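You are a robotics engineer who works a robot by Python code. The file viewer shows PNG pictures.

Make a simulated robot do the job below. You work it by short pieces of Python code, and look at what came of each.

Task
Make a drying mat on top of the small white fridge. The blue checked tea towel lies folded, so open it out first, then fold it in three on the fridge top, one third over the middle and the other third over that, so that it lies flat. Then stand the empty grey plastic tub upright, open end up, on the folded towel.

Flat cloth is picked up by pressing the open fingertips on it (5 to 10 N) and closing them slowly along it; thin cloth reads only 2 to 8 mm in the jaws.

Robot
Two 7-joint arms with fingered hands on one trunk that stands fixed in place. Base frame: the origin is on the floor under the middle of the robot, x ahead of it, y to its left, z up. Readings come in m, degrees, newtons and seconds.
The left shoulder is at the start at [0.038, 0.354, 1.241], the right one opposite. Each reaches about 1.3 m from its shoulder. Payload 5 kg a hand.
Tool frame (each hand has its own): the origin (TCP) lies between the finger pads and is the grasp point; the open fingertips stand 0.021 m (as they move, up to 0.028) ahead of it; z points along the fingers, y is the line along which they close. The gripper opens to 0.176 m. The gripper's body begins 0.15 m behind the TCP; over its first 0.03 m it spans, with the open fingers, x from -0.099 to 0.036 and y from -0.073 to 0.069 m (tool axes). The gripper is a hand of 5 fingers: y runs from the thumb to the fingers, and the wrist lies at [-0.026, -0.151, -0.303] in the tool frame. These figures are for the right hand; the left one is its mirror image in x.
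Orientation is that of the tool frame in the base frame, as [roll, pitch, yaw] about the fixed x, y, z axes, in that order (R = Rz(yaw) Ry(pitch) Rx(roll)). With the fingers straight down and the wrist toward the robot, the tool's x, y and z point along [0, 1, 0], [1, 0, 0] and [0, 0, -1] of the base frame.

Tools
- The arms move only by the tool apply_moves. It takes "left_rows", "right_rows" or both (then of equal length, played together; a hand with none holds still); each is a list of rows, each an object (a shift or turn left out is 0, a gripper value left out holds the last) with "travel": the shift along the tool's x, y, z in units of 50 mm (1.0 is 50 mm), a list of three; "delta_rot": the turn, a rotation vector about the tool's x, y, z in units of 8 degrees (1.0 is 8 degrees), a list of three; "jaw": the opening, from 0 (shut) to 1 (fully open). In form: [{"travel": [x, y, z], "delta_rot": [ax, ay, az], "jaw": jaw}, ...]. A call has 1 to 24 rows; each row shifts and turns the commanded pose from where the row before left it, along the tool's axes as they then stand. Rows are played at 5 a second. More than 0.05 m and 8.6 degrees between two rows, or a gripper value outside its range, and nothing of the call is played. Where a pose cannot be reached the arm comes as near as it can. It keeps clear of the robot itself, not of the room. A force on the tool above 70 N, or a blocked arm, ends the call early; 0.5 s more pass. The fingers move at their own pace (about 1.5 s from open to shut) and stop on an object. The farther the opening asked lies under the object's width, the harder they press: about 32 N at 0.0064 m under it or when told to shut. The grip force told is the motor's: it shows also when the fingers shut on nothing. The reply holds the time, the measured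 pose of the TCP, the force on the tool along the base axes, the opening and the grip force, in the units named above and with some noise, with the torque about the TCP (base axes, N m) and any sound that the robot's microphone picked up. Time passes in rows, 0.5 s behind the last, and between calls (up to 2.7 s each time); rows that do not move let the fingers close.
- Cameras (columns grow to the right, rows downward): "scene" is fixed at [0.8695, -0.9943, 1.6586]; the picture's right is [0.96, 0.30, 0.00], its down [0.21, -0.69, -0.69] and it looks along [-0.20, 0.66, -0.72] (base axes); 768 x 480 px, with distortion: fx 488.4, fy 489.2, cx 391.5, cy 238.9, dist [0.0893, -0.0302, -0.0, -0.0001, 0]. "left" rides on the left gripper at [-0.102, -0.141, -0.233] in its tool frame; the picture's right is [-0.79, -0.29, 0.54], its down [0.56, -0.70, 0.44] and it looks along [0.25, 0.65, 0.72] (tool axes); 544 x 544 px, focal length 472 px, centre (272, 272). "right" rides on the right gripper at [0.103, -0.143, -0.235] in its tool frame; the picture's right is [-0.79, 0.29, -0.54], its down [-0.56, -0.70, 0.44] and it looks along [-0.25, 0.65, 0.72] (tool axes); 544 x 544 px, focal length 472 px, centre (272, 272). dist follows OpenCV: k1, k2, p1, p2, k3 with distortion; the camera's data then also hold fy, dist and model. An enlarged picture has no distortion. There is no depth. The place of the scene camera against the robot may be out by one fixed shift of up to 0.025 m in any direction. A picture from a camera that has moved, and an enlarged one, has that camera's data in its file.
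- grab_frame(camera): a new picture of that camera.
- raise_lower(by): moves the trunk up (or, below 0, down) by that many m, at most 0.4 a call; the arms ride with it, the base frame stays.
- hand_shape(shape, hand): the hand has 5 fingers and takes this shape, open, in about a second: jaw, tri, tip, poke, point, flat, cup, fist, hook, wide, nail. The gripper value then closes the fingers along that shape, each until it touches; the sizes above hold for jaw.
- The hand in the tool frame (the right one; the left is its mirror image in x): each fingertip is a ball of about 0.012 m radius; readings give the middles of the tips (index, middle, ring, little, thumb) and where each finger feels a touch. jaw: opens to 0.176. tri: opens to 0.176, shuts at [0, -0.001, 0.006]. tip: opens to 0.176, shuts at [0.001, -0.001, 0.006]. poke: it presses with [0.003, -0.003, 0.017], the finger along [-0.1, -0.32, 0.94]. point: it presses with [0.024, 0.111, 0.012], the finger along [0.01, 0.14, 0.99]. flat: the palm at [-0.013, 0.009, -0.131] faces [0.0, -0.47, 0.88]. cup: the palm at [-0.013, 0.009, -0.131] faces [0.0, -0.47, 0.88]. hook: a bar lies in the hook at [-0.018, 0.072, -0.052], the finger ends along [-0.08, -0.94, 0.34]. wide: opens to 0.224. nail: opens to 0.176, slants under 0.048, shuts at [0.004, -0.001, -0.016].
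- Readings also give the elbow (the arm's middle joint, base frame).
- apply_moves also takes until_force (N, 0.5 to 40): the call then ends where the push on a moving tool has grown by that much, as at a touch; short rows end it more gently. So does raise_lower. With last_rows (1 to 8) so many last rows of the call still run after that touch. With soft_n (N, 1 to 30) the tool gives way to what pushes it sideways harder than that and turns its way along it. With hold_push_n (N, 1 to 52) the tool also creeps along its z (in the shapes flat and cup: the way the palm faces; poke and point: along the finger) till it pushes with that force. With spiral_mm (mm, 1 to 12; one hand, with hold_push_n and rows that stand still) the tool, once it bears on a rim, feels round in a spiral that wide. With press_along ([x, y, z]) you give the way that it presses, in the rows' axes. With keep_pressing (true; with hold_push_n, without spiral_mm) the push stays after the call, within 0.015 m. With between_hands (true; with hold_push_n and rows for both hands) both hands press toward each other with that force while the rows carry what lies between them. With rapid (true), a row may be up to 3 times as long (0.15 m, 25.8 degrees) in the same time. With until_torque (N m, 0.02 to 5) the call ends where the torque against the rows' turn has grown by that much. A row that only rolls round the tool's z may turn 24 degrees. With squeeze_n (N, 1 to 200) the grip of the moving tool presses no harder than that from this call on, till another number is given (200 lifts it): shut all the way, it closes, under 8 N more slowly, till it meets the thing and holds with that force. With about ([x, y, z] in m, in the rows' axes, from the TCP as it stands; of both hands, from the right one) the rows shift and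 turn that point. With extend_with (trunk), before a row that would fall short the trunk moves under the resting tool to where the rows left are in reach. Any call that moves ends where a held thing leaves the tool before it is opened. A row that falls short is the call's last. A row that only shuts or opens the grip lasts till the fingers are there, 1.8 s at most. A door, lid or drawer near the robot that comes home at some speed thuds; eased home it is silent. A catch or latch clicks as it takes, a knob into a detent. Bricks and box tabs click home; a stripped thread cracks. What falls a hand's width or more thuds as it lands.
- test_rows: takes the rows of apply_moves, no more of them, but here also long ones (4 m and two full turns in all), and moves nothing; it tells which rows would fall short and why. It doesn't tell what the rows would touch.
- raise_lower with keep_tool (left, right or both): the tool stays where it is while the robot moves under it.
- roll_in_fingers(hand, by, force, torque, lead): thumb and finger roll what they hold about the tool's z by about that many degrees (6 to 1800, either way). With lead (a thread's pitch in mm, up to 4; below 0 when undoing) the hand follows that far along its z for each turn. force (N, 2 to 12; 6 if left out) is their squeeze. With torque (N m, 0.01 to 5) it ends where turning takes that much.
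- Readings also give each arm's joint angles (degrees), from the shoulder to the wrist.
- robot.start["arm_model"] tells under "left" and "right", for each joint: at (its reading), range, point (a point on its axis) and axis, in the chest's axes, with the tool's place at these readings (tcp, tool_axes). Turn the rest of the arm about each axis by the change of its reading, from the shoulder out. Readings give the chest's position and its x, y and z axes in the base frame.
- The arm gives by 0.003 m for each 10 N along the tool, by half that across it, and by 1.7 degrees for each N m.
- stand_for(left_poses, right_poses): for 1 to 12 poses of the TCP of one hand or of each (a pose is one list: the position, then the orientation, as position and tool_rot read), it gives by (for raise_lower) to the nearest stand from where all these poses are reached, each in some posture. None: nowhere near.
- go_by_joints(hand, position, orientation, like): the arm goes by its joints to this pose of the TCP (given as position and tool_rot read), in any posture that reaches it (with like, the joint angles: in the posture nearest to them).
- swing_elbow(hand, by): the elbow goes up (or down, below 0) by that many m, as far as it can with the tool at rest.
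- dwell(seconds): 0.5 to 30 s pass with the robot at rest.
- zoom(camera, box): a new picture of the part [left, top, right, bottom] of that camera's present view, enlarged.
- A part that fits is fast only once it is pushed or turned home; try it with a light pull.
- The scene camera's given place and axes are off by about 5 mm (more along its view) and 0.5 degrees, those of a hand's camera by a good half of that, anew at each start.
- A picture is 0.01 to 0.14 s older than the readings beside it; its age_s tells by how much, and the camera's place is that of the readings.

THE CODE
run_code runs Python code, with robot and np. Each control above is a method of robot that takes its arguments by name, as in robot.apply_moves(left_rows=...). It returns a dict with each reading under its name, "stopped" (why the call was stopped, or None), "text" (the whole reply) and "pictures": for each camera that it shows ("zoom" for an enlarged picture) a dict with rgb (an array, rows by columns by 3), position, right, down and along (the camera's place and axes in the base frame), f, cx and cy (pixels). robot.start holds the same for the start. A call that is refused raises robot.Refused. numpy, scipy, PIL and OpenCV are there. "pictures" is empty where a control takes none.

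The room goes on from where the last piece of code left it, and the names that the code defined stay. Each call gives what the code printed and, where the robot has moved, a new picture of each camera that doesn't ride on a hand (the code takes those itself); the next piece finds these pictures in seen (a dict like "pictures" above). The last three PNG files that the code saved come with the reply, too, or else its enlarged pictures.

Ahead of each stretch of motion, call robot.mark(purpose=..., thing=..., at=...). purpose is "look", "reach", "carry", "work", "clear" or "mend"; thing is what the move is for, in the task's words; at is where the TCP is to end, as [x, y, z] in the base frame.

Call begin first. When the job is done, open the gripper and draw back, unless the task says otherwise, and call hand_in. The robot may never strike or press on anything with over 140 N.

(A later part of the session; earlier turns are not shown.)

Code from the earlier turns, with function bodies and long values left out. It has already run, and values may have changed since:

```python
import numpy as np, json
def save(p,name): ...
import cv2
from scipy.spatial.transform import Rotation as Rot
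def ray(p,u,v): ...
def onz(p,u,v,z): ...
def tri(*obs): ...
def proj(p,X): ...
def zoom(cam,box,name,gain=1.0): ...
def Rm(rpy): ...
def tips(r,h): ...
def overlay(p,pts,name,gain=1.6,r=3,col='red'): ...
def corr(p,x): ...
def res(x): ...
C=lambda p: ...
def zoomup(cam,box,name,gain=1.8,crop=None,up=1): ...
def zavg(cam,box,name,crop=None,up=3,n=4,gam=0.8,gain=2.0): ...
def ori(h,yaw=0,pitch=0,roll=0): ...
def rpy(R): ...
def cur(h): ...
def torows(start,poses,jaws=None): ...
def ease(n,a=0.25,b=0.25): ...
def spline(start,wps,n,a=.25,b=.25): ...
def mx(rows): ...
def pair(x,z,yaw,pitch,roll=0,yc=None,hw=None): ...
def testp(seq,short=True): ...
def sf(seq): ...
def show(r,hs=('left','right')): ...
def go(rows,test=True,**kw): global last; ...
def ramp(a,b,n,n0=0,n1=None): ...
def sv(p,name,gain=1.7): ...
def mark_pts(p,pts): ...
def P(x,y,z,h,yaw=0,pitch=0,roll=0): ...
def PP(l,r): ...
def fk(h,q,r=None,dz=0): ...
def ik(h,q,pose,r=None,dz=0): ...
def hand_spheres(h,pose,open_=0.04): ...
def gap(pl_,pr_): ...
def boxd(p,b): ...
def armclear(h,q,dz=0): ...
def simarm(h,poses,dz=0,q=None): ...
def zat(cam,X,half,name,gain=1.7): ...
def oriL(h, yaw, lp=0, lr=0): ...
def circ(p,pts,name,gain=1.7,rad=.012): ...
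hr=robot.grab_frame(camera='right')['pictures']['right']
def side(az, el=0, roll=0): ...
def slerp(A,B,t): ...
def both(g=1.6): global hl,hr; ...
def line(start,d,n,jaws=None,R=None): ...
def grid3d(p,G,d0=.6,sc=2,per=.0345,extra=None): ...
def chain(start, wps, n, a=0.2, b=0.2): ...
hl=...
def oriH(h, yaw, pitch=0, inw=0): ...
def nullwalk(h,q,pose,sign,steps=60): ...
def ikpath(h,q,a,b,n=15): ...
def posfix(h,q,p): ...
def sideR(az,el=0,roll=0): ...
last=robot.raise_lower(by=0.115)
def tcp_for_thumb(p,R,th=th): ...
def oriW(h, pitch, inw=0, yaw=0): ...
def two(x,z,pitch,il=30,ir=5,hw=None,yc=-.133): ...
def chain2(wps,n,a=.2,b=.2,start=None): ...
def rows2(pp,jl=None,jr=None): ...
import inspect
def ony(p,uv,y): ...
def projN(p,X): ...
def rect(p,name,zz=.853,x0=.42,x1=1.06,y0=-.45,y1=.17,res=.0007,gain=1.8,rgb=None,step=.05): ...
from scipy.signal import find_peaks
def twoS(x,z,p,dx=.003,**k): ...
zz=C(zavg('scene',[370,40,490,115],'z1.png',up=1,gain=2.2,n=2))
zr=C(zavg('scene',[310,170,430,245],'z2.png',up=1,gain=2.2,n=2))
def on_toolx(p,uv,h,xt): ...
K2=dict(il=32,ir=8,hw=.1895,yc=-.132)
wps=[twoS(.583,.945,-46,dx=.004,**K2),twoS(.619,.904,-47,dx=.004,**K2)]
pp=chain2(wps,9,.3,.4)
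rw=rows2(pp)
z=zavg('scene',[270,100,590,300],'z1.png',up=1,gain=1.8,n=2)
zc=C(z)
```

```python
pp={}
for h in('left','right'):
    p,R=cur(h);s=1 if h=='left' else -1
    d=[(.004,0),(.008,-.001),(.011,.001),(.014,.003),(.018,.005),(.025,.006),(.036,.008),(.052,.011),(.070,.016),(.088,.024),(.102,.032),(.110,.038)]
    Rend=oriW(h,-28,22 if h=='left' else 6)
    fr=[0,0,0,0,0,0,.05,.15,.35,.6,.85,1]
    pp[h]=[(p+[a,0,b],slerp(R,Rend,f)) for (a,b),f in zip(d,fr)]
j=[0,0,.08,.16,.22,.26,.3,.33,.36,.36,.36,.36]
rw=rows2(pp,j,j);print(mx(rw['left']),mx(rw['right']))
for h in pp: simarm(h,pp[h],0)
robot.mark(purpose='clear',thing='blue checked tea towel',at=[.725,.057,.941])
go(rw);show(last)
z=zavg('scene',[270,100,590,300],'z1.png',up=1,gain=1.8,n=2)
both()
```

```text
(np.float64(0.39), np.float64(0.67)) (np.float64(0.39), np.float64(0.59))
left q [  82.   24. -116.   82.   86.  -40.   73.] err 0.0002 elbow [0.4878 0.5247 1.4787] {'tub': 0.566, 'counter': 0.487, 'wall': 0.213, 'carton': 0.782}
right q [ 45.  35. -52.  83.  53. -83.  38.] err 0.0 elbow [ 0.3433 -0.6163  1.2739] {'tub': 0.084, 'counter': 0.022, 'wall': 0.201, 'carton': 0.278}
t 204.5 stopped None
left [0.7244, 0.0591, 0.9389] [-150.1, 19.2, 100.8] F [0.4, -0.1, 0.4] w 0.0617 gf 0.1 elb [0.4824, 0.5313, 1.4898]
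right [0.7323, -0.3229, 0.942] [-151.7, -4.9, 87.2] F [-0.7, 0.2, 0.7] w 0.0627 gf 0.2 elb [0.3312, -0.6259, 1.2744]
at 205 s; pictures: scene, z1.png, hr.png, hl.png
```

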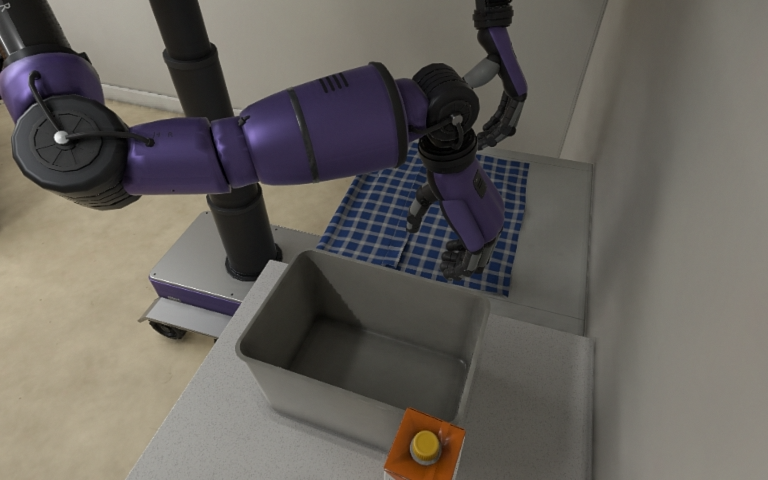

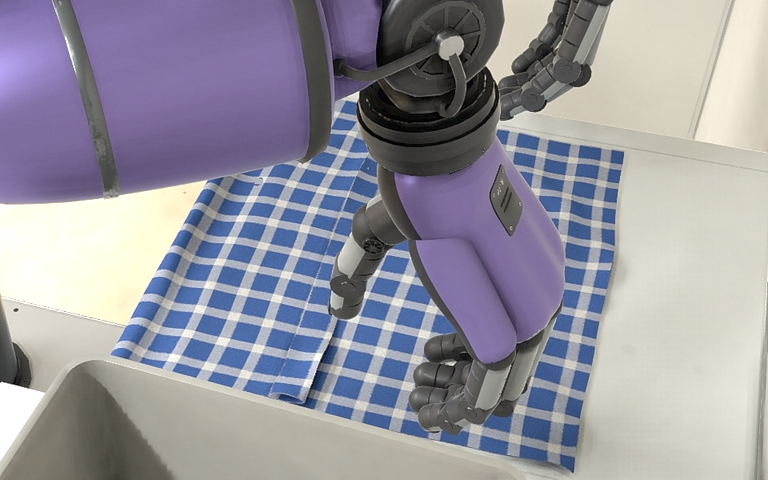

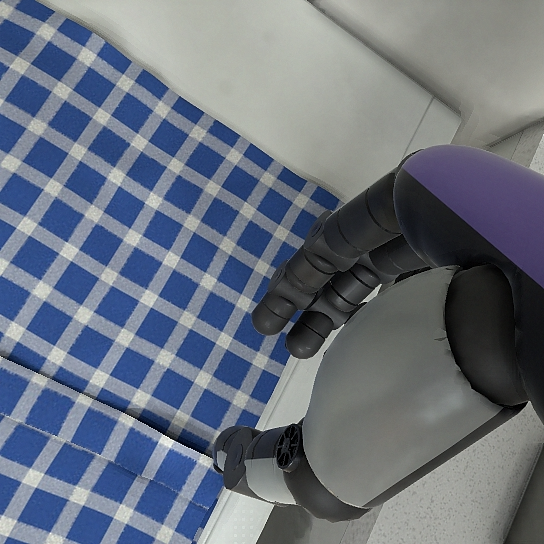

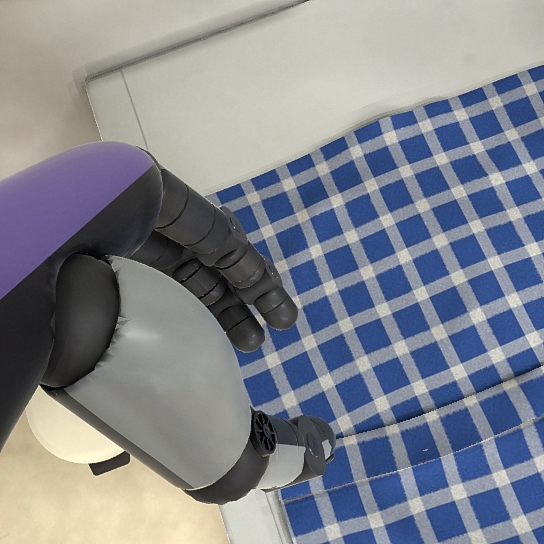

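```python
z1=C(zavg('scene',[355,225,435,275],'z1.png',up=1,gain=2.0,n=3))
za=zavg('left',[270,330,544,544],'z2.png',up=2,gain=1.6,n=3)
zb=zavg('right',[0,300,244,544],'z3.png',up=2,gain=1.6,n=3)
```

```text
at 205 s; pictures: z1.png, z2.png, z3.png
```

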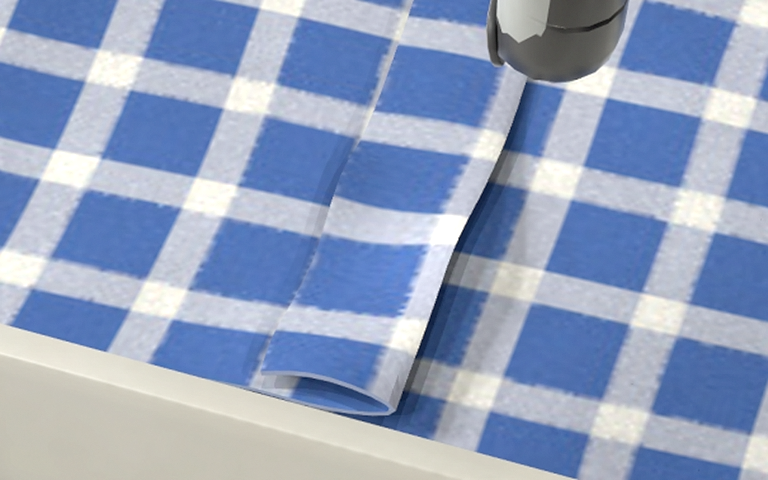

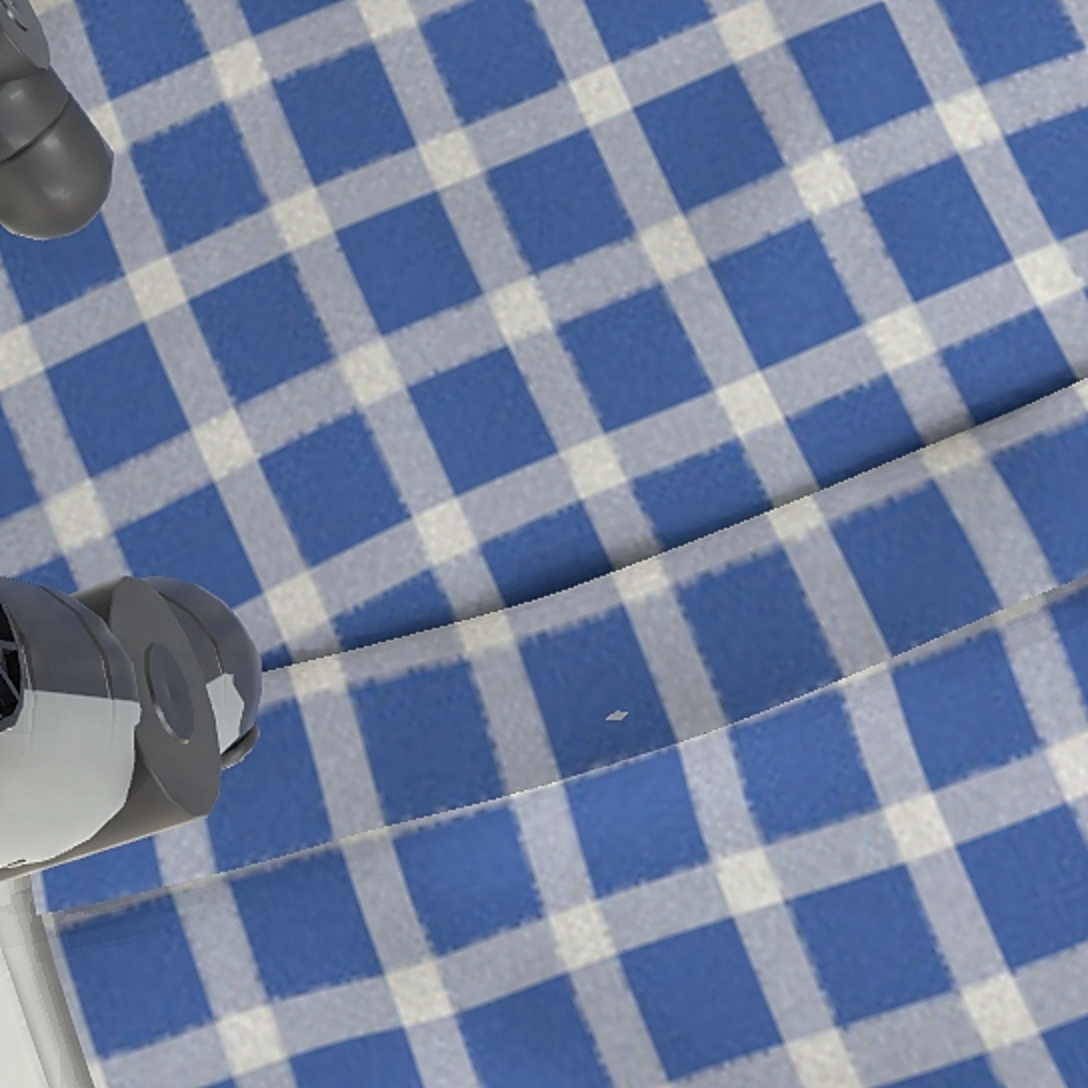

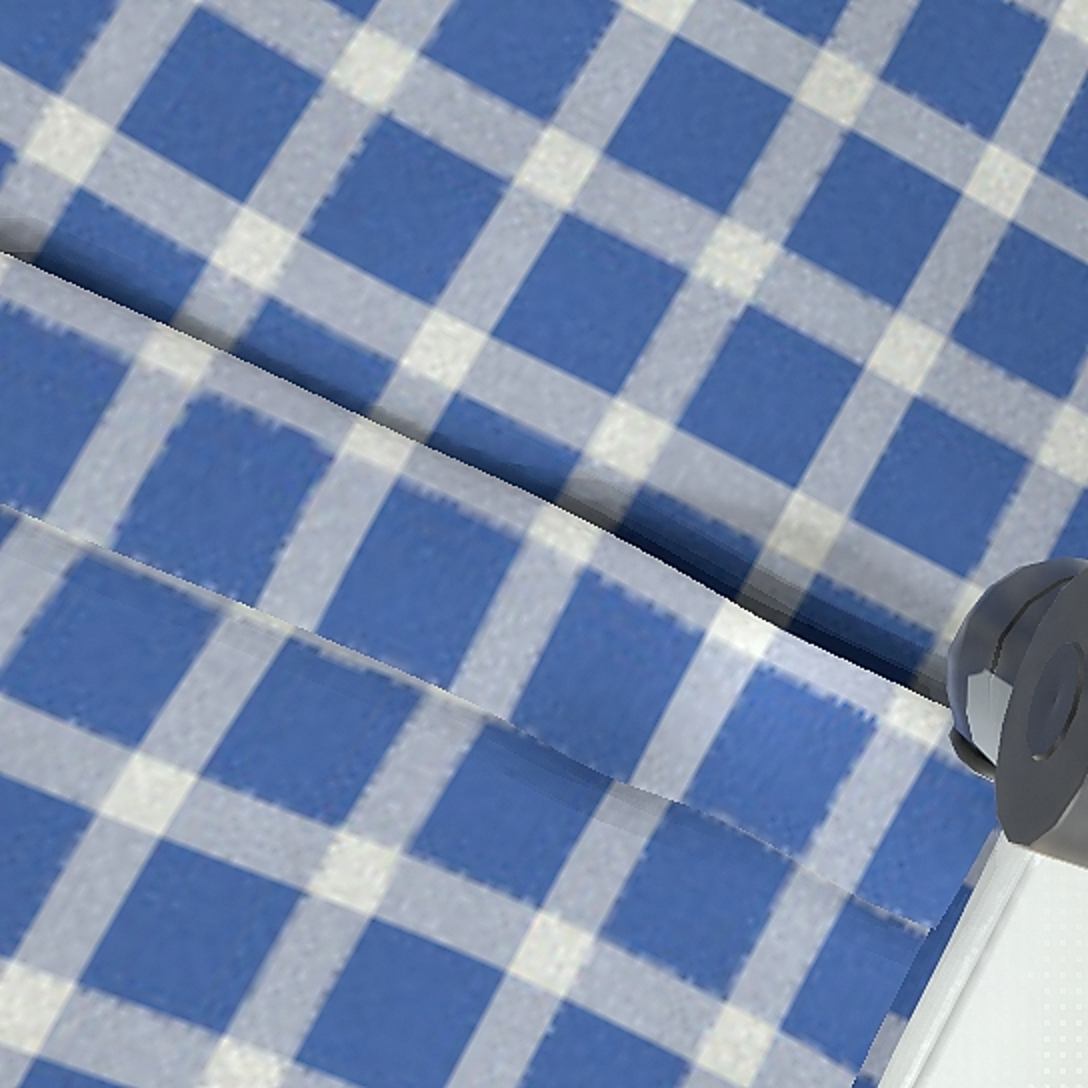

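```python
def T(a,ua,b,ub):
    o1,d1=ray(a,*ua);o2,d2=ray(b,*ub)
    t=np.linalg.lstsq(np.c_[d1,-d2],o2-o1,rcond=None)[0];p1=o1+d1*t[0];p2=o2+d2*t[1]
    return np.round((p1+p2)/2,4),round(np.linalg.norm(p1-p2),4)
h2=lambda u,v:(u/2,v/2)
prs={'corner':((263,373),(937,930)),'edge s1':((280,316),(815,875)),'edge s2':((330,212),(640,790)),'edge s3':((362,125),(470,705)),
 'fold s1':((405,335),(925,715)),'fold s2':((447,230),(745,632)),'fold s3':((487,145),(565,535)),
 'L2 cross s1':((160,298),(725,1060)),'L2 cross s2':((212,197),(548,955)),'L2 cross s3':((250,97),(350,880)),
 'L1 s2':((520,280),(815,535)),'L1 s3':((555,178),(625,440))}
for k,(a,b) in prs.items(): print(k,T(z1,a,zb,h2(*b)))
z4=C(zavg('scene',[370,130,470,193],'z1.png',up=1,gain=2.0,n=3))
z5=C(zavg('scene',[360,170,460,233],'z2.png',up=1,gain=2.0,n=3))
raw,xs,ys=rect(hr,'r1.png',zz=.858,x0=.5,x1=.95,y0=-.42,y1=-.1,res=.0005,gain=1.6)
```

```text
corner (array([ 0.6314, -0.3563,  0.8626]), np.float64(0.0001))
edge s1 (array([ 0.629 , -0.3351,  0.8577]), np.float64(0.0012))
edge s2 (array([ 0.6301, -0.3025,  0.8591]), np.float64(0.0002))
edge s3 (array([ 0.6292, -0.2723,  0.8573]), np.float64(0.0018))
fold s1 (array([ 0.6594, -0.3375,  0.8637]), np.float64(0.0015))
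fold s2 (array([ 0.6589, -0.3043,  0.8638]), np.float64(0.0007))
fold s3 (array([ 0.659 , -0.2717,  0.8592]), np.float64(0.0008))
L2 cross s1 (array([ 0.5995, -0.3365,  0.8564]), np.float64(0.0014))
L2 cross s2 (array([ 0.6015, -0.303 ,  0.8558]), np.float64(0.0003))
L2 cross s3 (array([ 0.5998, -0.2699,  0.856 ]), np.float64(0.0))
L1 s2 (array([ 0.6767, -0.308 ,  0.8566]), np.float64(0.0005))
L1 s3 (array([ 0.6756, -0.2728,  0.8542]), np.float64(0.0004))
at 205 s; pictures: z1.png, z2.png, r1.png
```

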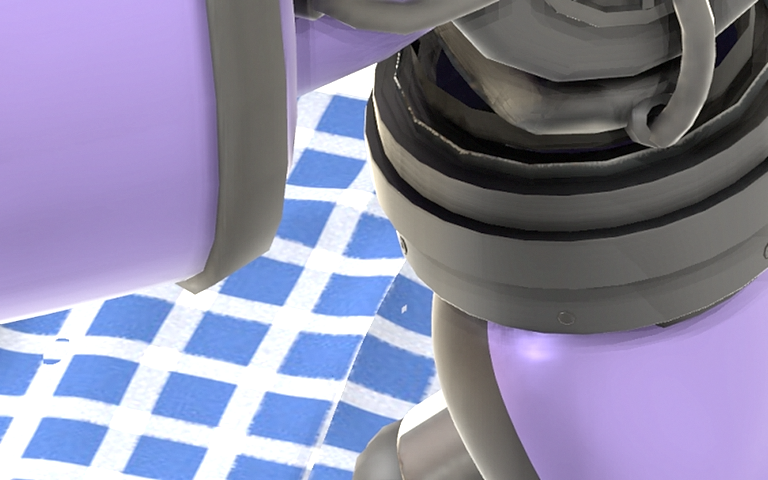

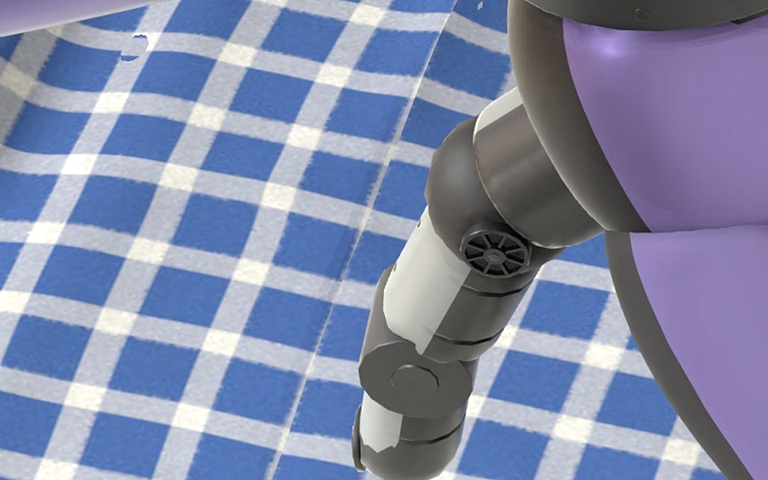

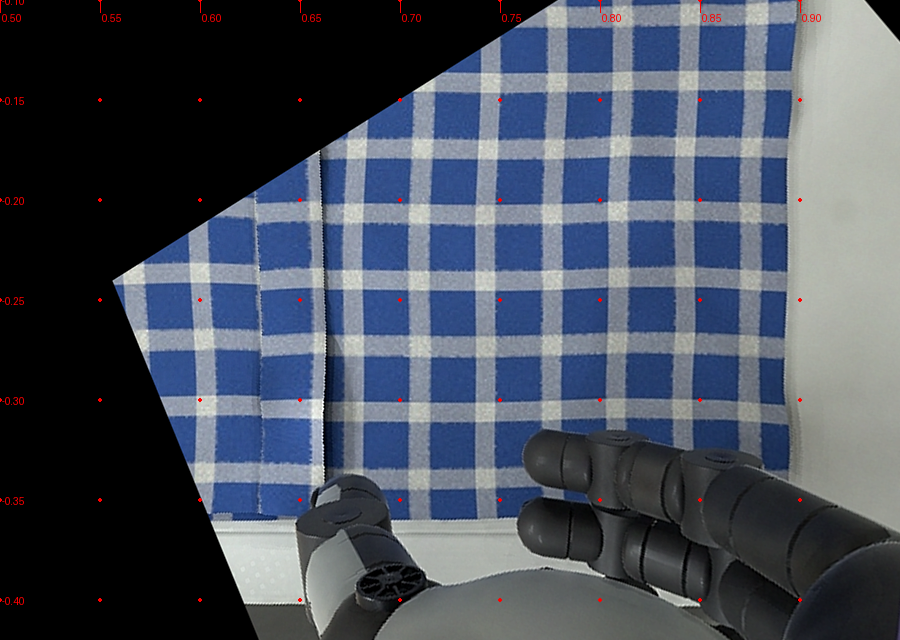

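```python
zn=C(zavg('scene',[300,190,412,260],'z1.png',up=1,gain=2.0,n=3))
zs=C(zavg('scene',[300,130,540,280],'z0.png',up=1,gain=2.0,n=3))
raw,xs,ys=rect(zs,'r1.png',zz=.856,x0=.44,x1=.75,y0=-.37,y1=-.05,res=.0004,gain=1.9)
for yy in (-.335,-.30,-.27,-.235,-.2):
    pr_=raw[np.abs(ys-yy+.017)<.005].astype(float).mean(0)[:,0]
    pk,_=find_peaks(cv2.GaussianBlur(pr_[None],(0,0),7)[0],prominence=5,distance=40);print(yy,np.round(xs[pk],4))
raw,xs,ys=rect(za,'r2.png',zz=.857,x0=.58,x1=.76,y0=-.10,y1=.11,res=.00025,gain=1.6,step=.01)
```

```text
-0.335 [0.4972 0.5296 0.5644 0.5988 0.6308 0.6564 0.6768 0.7096 0.744 ]
-0.3 [0.4992 0.5312 0.5664 0.6004 0.6564 0.6768 0.7092 0.7428]
-0.27 [0.4996 0.5316 0.566  0.6004 0.6564 0.6768 0.7096 0.742 ]
-0.235 [0.498  0.53   0.5644 0.598  0.6276 0.6572 0.6752 0.7092 0.7424]
-0.2 [0.4952 0.5276 0.562  0.5964 0.6256 0.6492 0.6784 0.7088 0.7424]
at 205 s; pictures: z0.png, r1.png, r2.png
```

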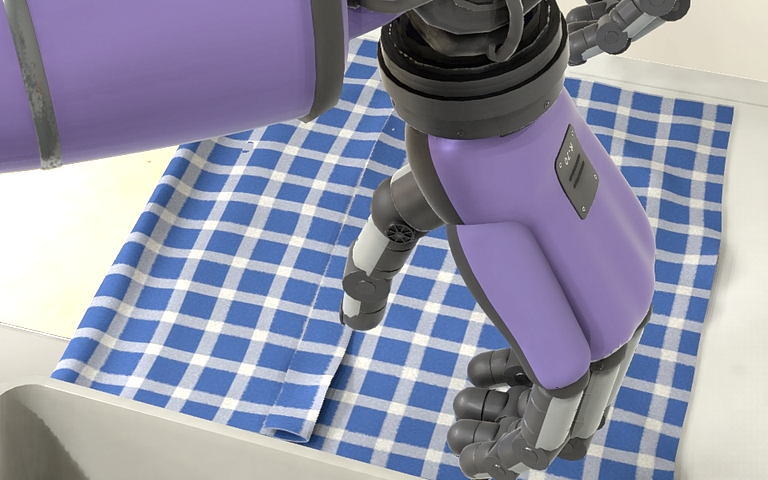

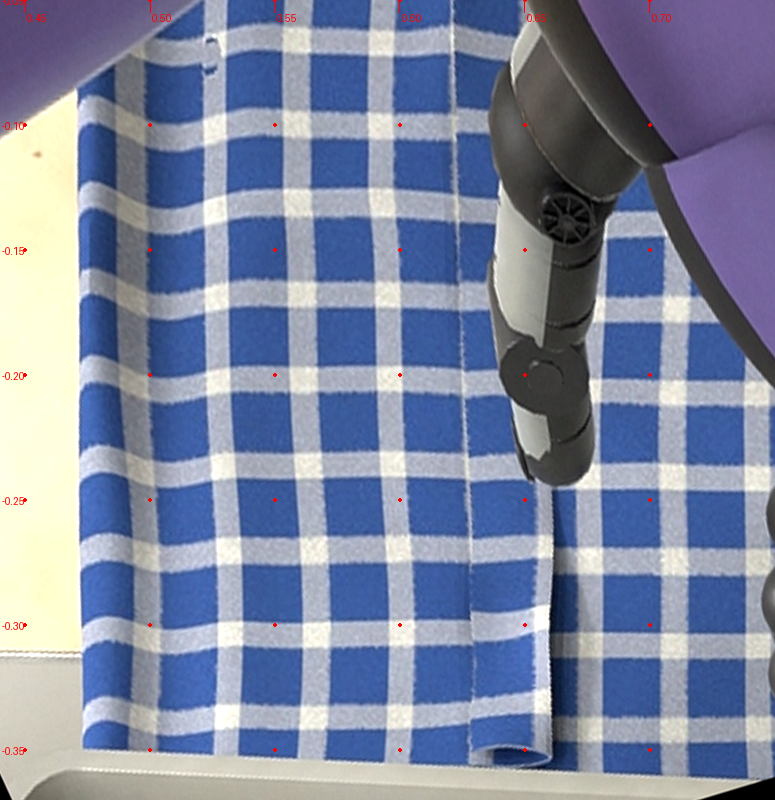

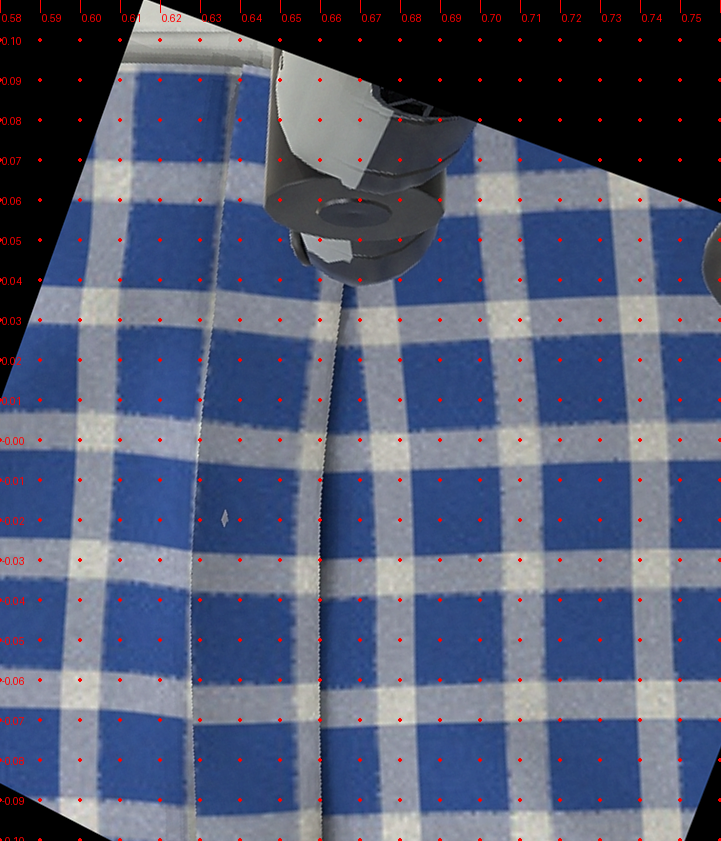

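```python
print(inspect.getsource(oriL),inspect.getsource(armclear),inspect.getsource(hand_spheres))
print({k:last[k] for k in last if k.startswith('right')})
def RY(h,lean=0,lp=3.5,yaw=90):
    # closing across the towel's side edge; lean>0 tips the fingers toward +x
    return Rot.from_euler('y',-lean,degrees=True).as_matrix()@oriL(h,yaw,lp)
for h in('left','right'): print(h,np.round(RY(h),2))
hov={'left':(np.array([.871,.0625,.905]),RY('left')),'right':(np.array([.880,-.3285,.905]),RY('right'))}
mid={'left':(np.array([.81,.061,.95]),slerp(cur('left')[1],hov['left'][1],.55)),'right':(np.array([.815,-.325,.955]),slerp(cur('right')[1],hov['right'][1],.55))}
pp=chain2([mid,hov],16,.25,.3)
rw=rows2(pp);print(mx(rw['left']),mx(rw['right']))
print(min(gap(a,b) for a,b in zip(pp['left'],pp['right'])))
for h in pp: simarm(h,pp[h],0)
def twoY(x,z,lean,yl=.034,yr=-.300,dx=.0045,lp=3.5):
    return {'left':(np.array([x-dx,yl,z]),RY('left',lean,lp)),'right':(np.array([x+dx,yr,z]),RY('right',lean,lp))}
seq=[mid,hov,twoY(.8755,.872,0),twoY(.925,.96,35),twoY(.78,1.045,65),twoY(.61,.90,75)]
testp(seq)
pq=chain2(seq,60,.05,.05)
for h in pq:
    q=None
    for i in range(0,60,10): q=simarm(h,pq[h][i:i+10],0,q)
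print(min(gap(a,b) for a,b in zip(pq['left'],pq['right'])))
```

```text
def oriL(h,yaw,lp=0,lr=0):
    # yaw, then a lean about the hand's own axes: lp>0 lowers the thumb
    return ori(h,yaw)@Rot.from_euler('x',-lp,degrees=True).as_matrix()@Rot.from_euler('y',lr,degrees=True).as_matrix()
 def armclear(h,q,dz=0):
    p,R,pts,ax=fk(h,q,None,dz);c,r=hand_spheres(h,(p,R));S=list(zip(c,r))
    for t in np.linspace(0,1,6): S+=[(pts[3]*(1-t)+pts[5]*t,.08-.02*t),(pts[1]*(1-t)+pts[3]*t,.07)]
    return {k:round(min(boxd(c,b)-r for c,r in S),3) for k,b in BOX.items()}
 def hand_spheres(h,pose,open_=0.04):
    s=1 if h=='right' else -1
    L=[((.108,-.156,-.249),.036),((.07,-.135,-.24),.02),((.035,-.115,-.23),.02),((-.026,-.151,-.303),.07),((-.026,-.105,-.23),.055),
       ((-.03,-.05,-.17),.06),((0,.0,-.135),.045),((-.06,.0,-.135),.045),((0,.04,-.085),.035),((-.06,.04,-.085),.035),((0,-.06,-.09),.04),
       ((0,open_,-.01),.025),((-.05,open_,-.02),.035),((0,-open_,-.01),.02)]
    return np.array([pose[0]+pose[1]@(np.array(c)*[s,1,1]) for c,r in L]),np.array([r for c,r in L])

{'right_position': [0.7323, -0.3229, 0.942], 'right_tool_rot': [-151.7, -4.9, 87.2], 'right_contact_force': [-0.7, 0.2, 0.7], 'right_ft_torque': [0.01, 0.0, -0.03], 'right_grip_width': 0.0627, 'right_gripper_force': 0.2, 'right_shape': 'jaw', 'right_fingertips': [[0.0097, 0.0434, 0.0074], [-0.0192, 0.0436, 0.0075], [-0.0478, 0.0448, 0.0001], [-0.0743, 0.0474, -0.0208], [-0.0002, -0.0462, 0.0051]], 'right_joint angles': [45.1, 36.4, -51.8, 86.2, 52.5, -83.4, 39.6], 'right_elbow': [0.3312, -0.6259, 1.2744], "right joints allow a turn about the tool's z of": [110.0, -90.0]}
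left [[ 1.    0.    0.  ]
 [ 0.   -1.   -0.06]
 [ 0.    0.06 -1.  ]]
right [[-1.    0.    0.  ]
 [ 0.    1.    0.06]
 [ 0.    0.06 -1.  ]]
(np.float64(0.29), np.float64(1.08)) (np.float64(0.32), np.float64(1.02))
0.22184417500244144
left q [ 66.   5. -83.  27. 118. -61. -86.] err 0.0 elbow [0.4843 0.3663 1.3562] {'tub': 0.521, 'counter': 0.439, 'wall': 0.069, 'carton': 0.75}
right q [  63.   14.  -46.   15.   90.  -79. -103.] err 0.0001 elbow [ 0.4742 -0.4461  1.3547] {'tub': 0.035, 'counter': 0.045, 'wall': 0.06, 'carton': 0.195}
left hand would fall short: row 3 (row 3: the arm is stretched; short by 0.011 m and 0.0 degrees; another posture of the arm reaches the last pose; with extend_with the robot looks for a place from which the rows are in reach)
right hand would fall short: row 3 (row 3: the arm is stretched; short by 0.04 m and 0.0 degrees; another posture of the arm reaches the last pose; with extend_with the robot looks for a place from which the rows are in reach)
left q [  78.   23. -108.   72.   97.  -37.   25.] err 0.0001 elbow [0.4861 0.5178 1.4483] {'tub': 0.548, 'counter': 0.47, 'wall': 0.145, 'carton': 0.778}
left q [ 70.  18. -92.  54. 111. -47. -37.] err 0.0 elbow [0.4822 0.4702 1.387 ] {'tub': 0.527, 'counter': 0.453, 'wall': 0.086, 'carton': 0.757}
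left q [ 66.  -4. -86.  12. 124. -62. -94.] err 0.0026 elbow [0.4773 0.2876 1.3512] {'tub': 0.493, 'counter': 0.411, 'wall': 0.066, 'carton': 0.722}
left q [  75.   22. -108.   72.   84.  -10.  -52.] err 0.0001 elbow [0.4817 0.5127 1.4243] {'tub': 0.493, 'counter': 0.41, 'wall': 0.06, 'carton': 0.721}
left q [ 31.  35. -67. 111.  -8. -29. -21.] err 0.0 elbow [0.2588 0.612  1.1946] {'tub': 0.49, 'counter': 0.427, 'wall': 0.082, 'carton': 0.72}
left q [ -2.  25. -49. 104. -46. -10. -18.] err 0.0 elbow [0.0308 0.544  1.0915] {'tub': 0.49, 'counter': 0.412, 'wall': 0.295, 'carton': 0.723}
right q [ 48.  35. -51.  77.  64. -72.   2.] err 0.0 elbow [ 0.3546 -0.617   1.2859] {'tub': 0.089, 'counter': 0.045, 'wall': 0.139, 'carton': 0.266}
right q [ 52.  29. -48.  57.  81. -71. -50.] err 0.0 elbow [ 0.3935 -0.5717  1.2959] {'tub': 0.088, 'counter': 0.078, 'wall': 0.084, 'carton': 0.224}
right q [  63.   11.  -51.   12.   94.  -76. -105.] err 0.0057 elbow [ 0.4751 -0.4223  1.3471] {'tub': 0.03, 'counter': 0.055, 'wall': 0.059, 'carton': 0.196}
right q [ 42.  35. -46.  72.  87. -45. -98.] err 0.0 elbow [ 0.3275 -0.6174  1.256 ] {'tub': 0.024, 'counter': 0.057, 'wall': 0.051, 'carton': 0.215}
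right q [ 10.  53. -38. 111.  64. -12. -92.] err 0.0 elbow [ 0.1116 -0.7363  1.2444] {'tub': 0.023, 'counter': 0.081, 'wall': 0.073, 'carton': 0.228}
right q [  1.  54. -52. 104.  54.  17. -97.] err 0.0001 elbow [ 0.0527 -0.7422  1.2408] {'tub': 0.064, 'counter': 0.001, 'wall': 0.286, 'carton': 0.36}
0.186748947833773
at 205 s; pictures: scene
```

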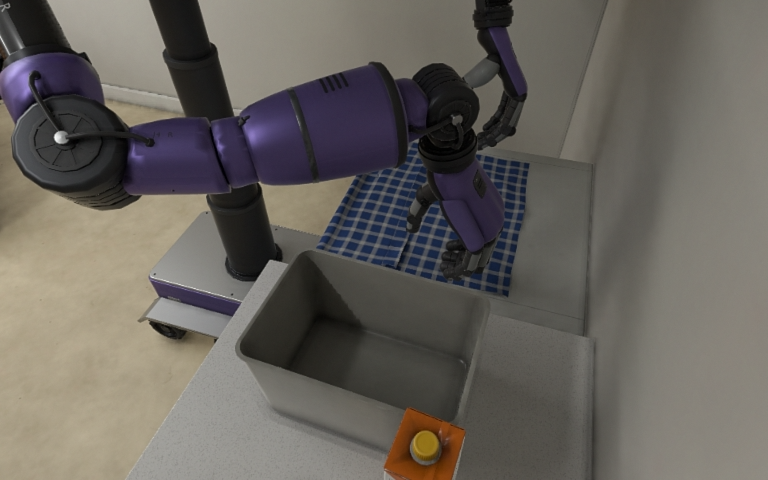

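```python
print(robot.stand_for(left_poses=[list(s['left'][0])+list(Rot.from_matrix(s['left'][1]).as_euler('xyz',degrees=True)) for s in seq[1:]],right_poses=[list(s['right'][0])+list(Rot.from_matrix(s['right'][1]).as_euler('xyz',degrees=True)) for s in seq[1:]])['text'])
def up(w,dz): return {h:(w[h][0]+[0,0,dz],w[h][1]) for h in w}
for dz in(-.08,-.11):
    print('dz',dz)
    pa=chain2([up(mid,.04),up(hov,-dz)],16,.25,.3)
    seq2=[twoY(.8755,.872,0),twoY(.925,.96,35),twoY(.78,1.045,60),twoY(.61,.90,65)]
    pq=chain2(seq2,40,.05,.05,start=hov)
    for h in pq:
        q=simarm(h,pa[h],0)
        for i in range(0,40,8): q=simarm(h,pq[h][i:i+8],dz,q)
print({k:last[k] for k in last if not k.startswith(('right','left','text','pictures'))})
```

```text
by: -0.3
dz -0.08
left q [ 71.  12. -85.  42. 116. -60. -75.] err 0.0002 elbow [0.4933 0.425  1.3927] {'tub': 0.521, 'counter': 0.448, 'wall': 0.069, 'carton': 0.75}
left q [ 69.  17. -88.  56. 109. -44. -72.] err 0.0002 elbow [0.4826 0.464  1.304 ] {'tub': 0.493, 'counter': 0.41, 'wall': 0.069, 'carton': 0.721}
left q [ 75.  26. -97.  78.  80. -21. -50.] err 0.0001 elbow [0.4731 0.5402 1.3507] {'tub': 0.494, 'counter': 0.411, 'wall': 0.06, 'carton': 0.722}
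left q [ 56.  37. -79. 110.  18. -34. -18.] err 0.0 elbow [0.3789 0.6262 1.2475] {'tub': 0.49, 'counter': 0.425, 'wall': 0.076, 'carton': 0.72}
left q [ 41.  39. -76. 121.  -3. -39. -14.] err 0.0 elbow [0.3015 0.6434 1.1735] {'tub': 0.49, 'counter': 0.432, 'wall': 0.225, 'carton': 0.72}
left q [ 23.  38. -73. 118. -26. -33.  -9.] err 0.0001 elbow [0.197  0.6358 1.0981] {'tub': 0.49, 'counter': 0.412, 'wall': 0.33, 'carton': 0.727}
right q [ 60.  22. -46.  36.  90. -83. -89.] err 0.0 elbow [ 0.4488 -0.5142  1.3426] {'tub': 0.09, 'counter': 0.046, 'wall': 0.06, 'carton': 0.215}
right q [ 52.  27. -44.  55.  87. -70. -88.] err 0.0001 elbow [ 0.4009 -0.5567  1.2142] {'tub': 0.026, 'counter': 0.054, 'wall': 0.06, 'carton': 0.198}
right q [ 43.  35. -40.  77.  82. -53. -91.] err 0.0 elbow [ 0.3336 -0.6219  1.1864] {'tub': 0.024, 'counter': 0.071, 'wall': 0.051, 'carton': 0.21}
right q [ 24.  50. -34. 110.  68. -34. -82.] err 0.0 elbow [ 0.1879 -0.7214  1.1772] {'tub': 0.023, 'counter': 0.112, 'wall': 0.067, 'carton': 0.222}
right q [  5.  55. -28. 121.  56. -23. -78.] err 0.0 elbow [ 0.0849 -0.7516  1.1776] {'tub': 0.027, 'counter': 0.077, 'wall': 0.216, 'carton': 0.304}
right q [ -8.  55. -31. 118.  50.  -7. -84.] err 0.0001 elbow [ 0.013  -0.7492  1.1687] {'tub': 0.075, 'counter': 0.024, 'wall': 0.321, 'carton': 0.38}
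dz -0.11
left q [ 72.  14. -85.  45. 116. -61. -72.] err 0.0002 elbow [0.496  0.4385 1.4076] {'tub': 0.521, 'counter': 0.455, 'wall': 0.069, 'carton': 0.75}
left q [ 71.  18. -88.  59. 108. -45. -69.] err 0.0002 elbow [0.4859 0.4742 1.2903] {'tub': 0.493, 'counter': 0.41, 'wall': 0.069, 'carton': 0.721}
left q [ 77.  27. -97.  80.  79. -23. -49.] err 0.0 elbow [0.4743 0.5467 1.336 ] {'tub': 0.494, 'counter': 0.411, 'wall': 0.06, 'carton': 0.722}
left q [ 60.  38. -81. 112.  20. -35. -16.] err 0.0 elbow [0.3902 0.6312 1.2428] {'tub': 0.49, 'counter': 0.425, 'wall': 0.076, 'carton': 0.72}
left q [ 46.  40. -78. 123.  -1. -41. -12.] err 0.0 elbow [0.3209 0.6491 1.1685] {'tub': 0.49, 'counter': 0.432, 'wall': 0.225, 'carton': 0.72}
left q [ 28.  40. -77. 121. -24. -37.  -7.] err 0.0001 elbow [0.2241 0.6454 1.0893] {'tub': 0.49, 'counter': 0.412, 'wall': 0.33, 'carton': 0.727}
right q [ 61.  23. -46.  40.  90. -84. -86.] err 0.0 elbow [ 0.4466 -0.5268  1.3483] {'tub': 0.09, 'counter': 0.045, 'wall': 0.06, 'carton': 0.228}
right q [ 53.  28. -44.  58.  87. -71. -85.] err 0.0001 elbow [ 0.4017 -0.5656  1.1928] {'tub': 0.026, 'counter': 0.054, 'wall': 0.06, 'carton': 0.195}
right q [ 45.  36. -40.  79.  81. -54. -88.] err 0.0 elbow [ 0.3377 -0.6281  1.1668] {'tub': 0.024, 'counter': 0.071, 'wall': 0.051, 'carton': 0.207}
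right q [ 25.  51. -33. 112.  68. -36. -79.] err 0.0 elbow [ 0.1945 -0.7271  1.1582] {'tub': 0.023, 'counter': 0.112, 'wall': 0.067, 'carton': 0.22}
right q [  7.  56. -28. 124.  55. -25. -75.] err 0.0 elbow [ 0.0909 -0.7592  1.1594] {'tub': 0.027, 'counter': 0.077, 'wall': 0.216, 'carton': 0.304}
right q [ -9.  55. -28. 122.  46. -10. -80.] err 0.0001 elbow [ 0.0098 -0.7543  1.1455] {'tub': 0.075, 'counter': 0.024, 'wall': 0.321, 'carton': 0.38}
{'stopped': None, 'clock': 204.5, 'trunk travel left (down, up)': [-0.715, 0.086], 'chest position': [0.0229, 0.0006, 1.5555], 'chest axes': [[0.9999, 0.0, -0.0157], [0.0, 1.0, 0.0], [0.0157, 0.0, 0.9999]], 'stops so far': '1, the hardest at 119 N'}
at 205 s; pictures: scene
```

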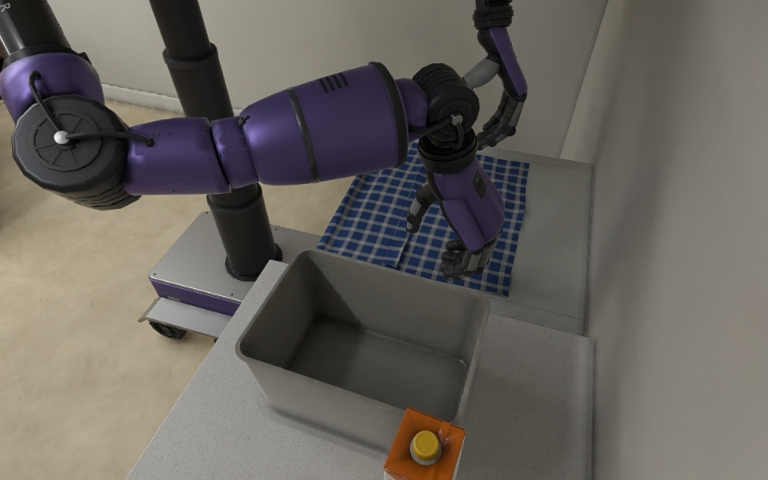

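```python
pa=chain2([up(mid,.025),up(hov,.085)],16,.2,.25)
j=ramp(.36,.40,16)
rw=rows2(pa,j,j);print(mx(rw['left']),mx(rw['right']))
robot.mark(purpose='reach',thing='blue checked tea towel',at=[.871,.0625,.91])
go(rw);show(last)
print(last['right_joint angles'])
for h in('left','right'): print(h,armclear(h,last[h+'_joint angles'],0),armclear(h,last[h+'_joint angles'],-.08))
both()
```

```text
(np.float64(0.28), np.float64(1.01)) (np.float64(0.28), np.float64(0.96))
t 208.9 stopped None
left [0.8703, 0.0629, 0.9913] [176.6, -0.1, -0.3] F [0.5, 0.3, -0.1] w 0.0697 gf 0.1 elb [0.4875, 0.4512, 1.4028]
right [0.8808, -0.3289, 0.9885] [176.3, 0.1, -179.9] F [0.0, 0.1, 0.0] w 0.0696 gf 0.0 elb [0.4292, -0.5349, 1.3377]
[58.3, 24.6, -45.3, 43.8, 89.8, -82.1, -85.6]
left {'tub': np.float64(0.519), 'counter': np.float64(0.451), 'wall': np.float64(0.081), 'carton': np.float64(0.748)} {'tub': np.float64(0.519), 'counter': np.float64(0.439), 'wall': np.float64(0.081), 'carton': np.float64(0.748)}
right {'tub': np.float64(0.095), 'counter': np.float64(0.105), 'wall': np.float64(0.071), 'carton': np.float64(0.219)} {'tub': np.float64(0.047), 'counter': np.float64(0.061), 'wall': np.float64(0.071), 'carton': np.float64(0.194)}
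at 209 s; pictures: scene, hr.png, hl.png
```

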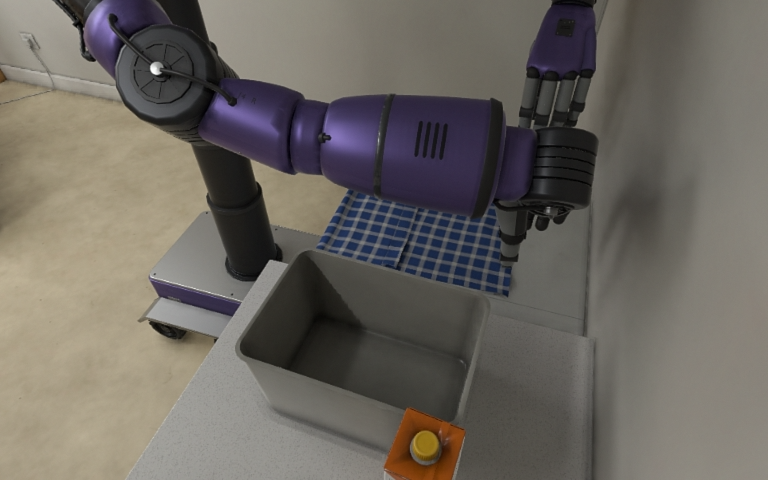

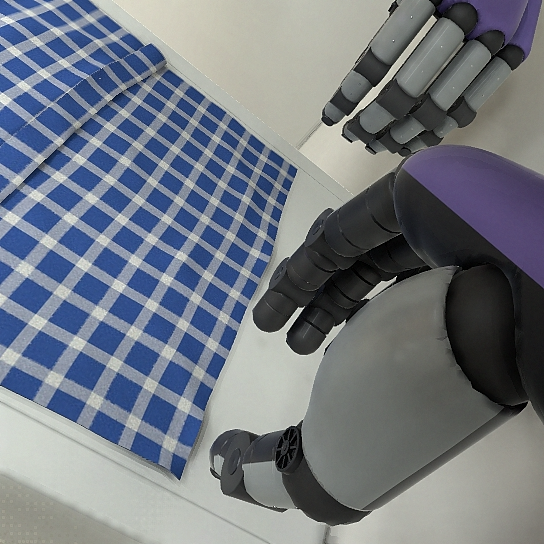

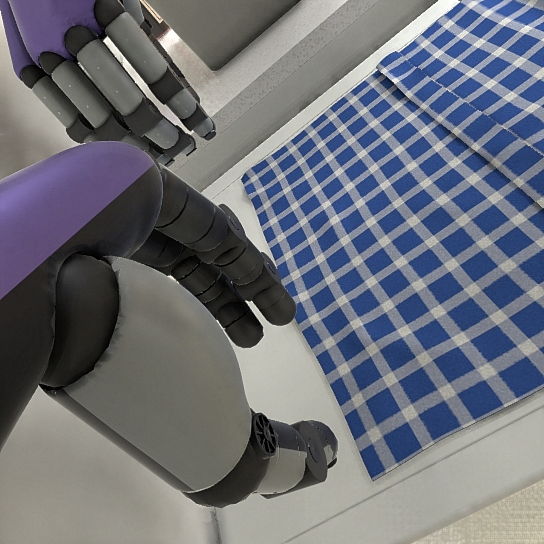

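```python
print('right corner',T(hr,(179.5,480),hl,(241,178)),onz(hr,179.5,480,.855))
print('left corner',T(hr,(297,168),hl,(372.5,480)),onz(hl,372.5,480,.854))
za=zavg('right',[110,20,200,110],'z1.png',up=1,gain=1.6,n=3)
zb=zavg('right',[90,370,230,510],'z2.png',up=1,gain=1.6,n=3)
zd=zavg('left',[330,370,470,510],'z3.png',up=1,gain=1.6,n=3)
hr0,hl0=hr,hl
```

```text
right corner (array([ 0.902 , -0.3582,  0.8462]), np.float64(0.0058)) [ 0.902  -0.3609  0.855 ]
left corner (array([0.8923, 0.0929, 0.85  ]), np.float64(0.0042)) [0.8888 0.0945 0.854 ]
at 209 s; pictures: z1.png, z2.png, z3.png
```

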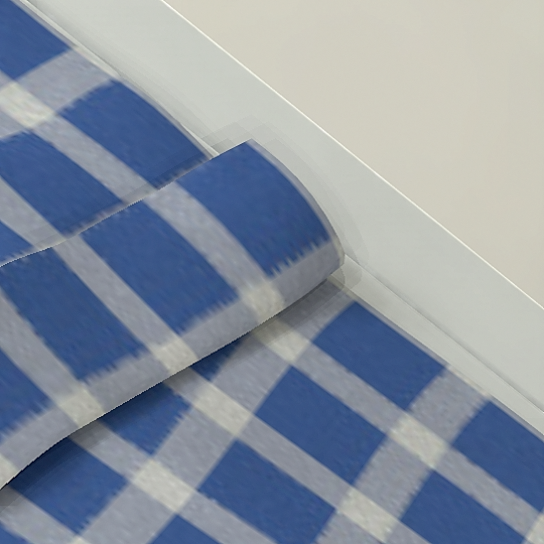

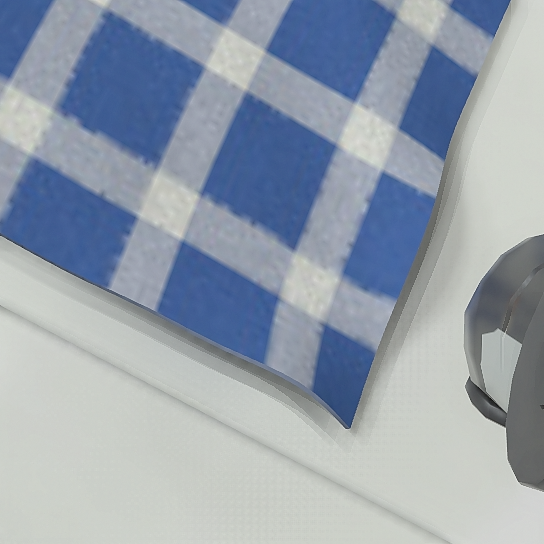

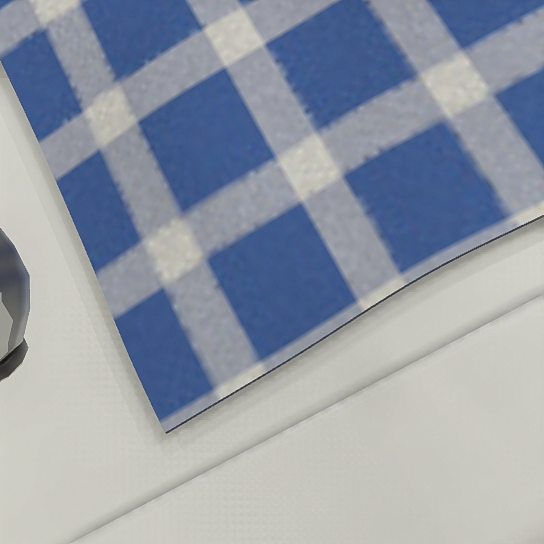

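```python
robot.mark(purpose='reach',thing='blue checked tea towel',at=[.874,.0625,.872])
last=robot.raise_lower(by=-.08);show(last)
print(last['right_joint angles'],last['chest position'])
tg={'left':(np.array([.874,.0625,.872]),RY('left')),'right':(np.array([.884,-.3285,.872]),RY('right'))}
simarm('right',[cur('right'),tg['right']],0)
testp([tg])
both()
```

```text
t 210.5 stopped None
left [0.8679, 0.0614, 0.9139] [176.5, -0.4, -0.2] F [-1.2, -0.3, 0.6] w 0.0698 gf 0.1 elb [0.4507, 0.3998, 1.2197]
right [0.8805, -0.3281, 0.9118] [176.2, 0.2, -180.0] F [-0.7, 0.6, 0.6] w 0.0697 gf 0.0 elb [0.4255, -0.492, 1.2193]
[53.6, 17.5, -21.0, 43.8, 67.9, -91.3, -87.3] [0.0219, 0.0012, 1.4789]
right q [ 59.  14. -22.  27.  67. -87. -97.] err 0.0 elbow [ 0.458  -0.4589  1.2527] {'tub': 0.008, 'counter': 0.033, 'wall': 0.056, 'carton': 0.194}
every row is in reach
at 210 s; pictures: scene, hr.png, hl.png
```

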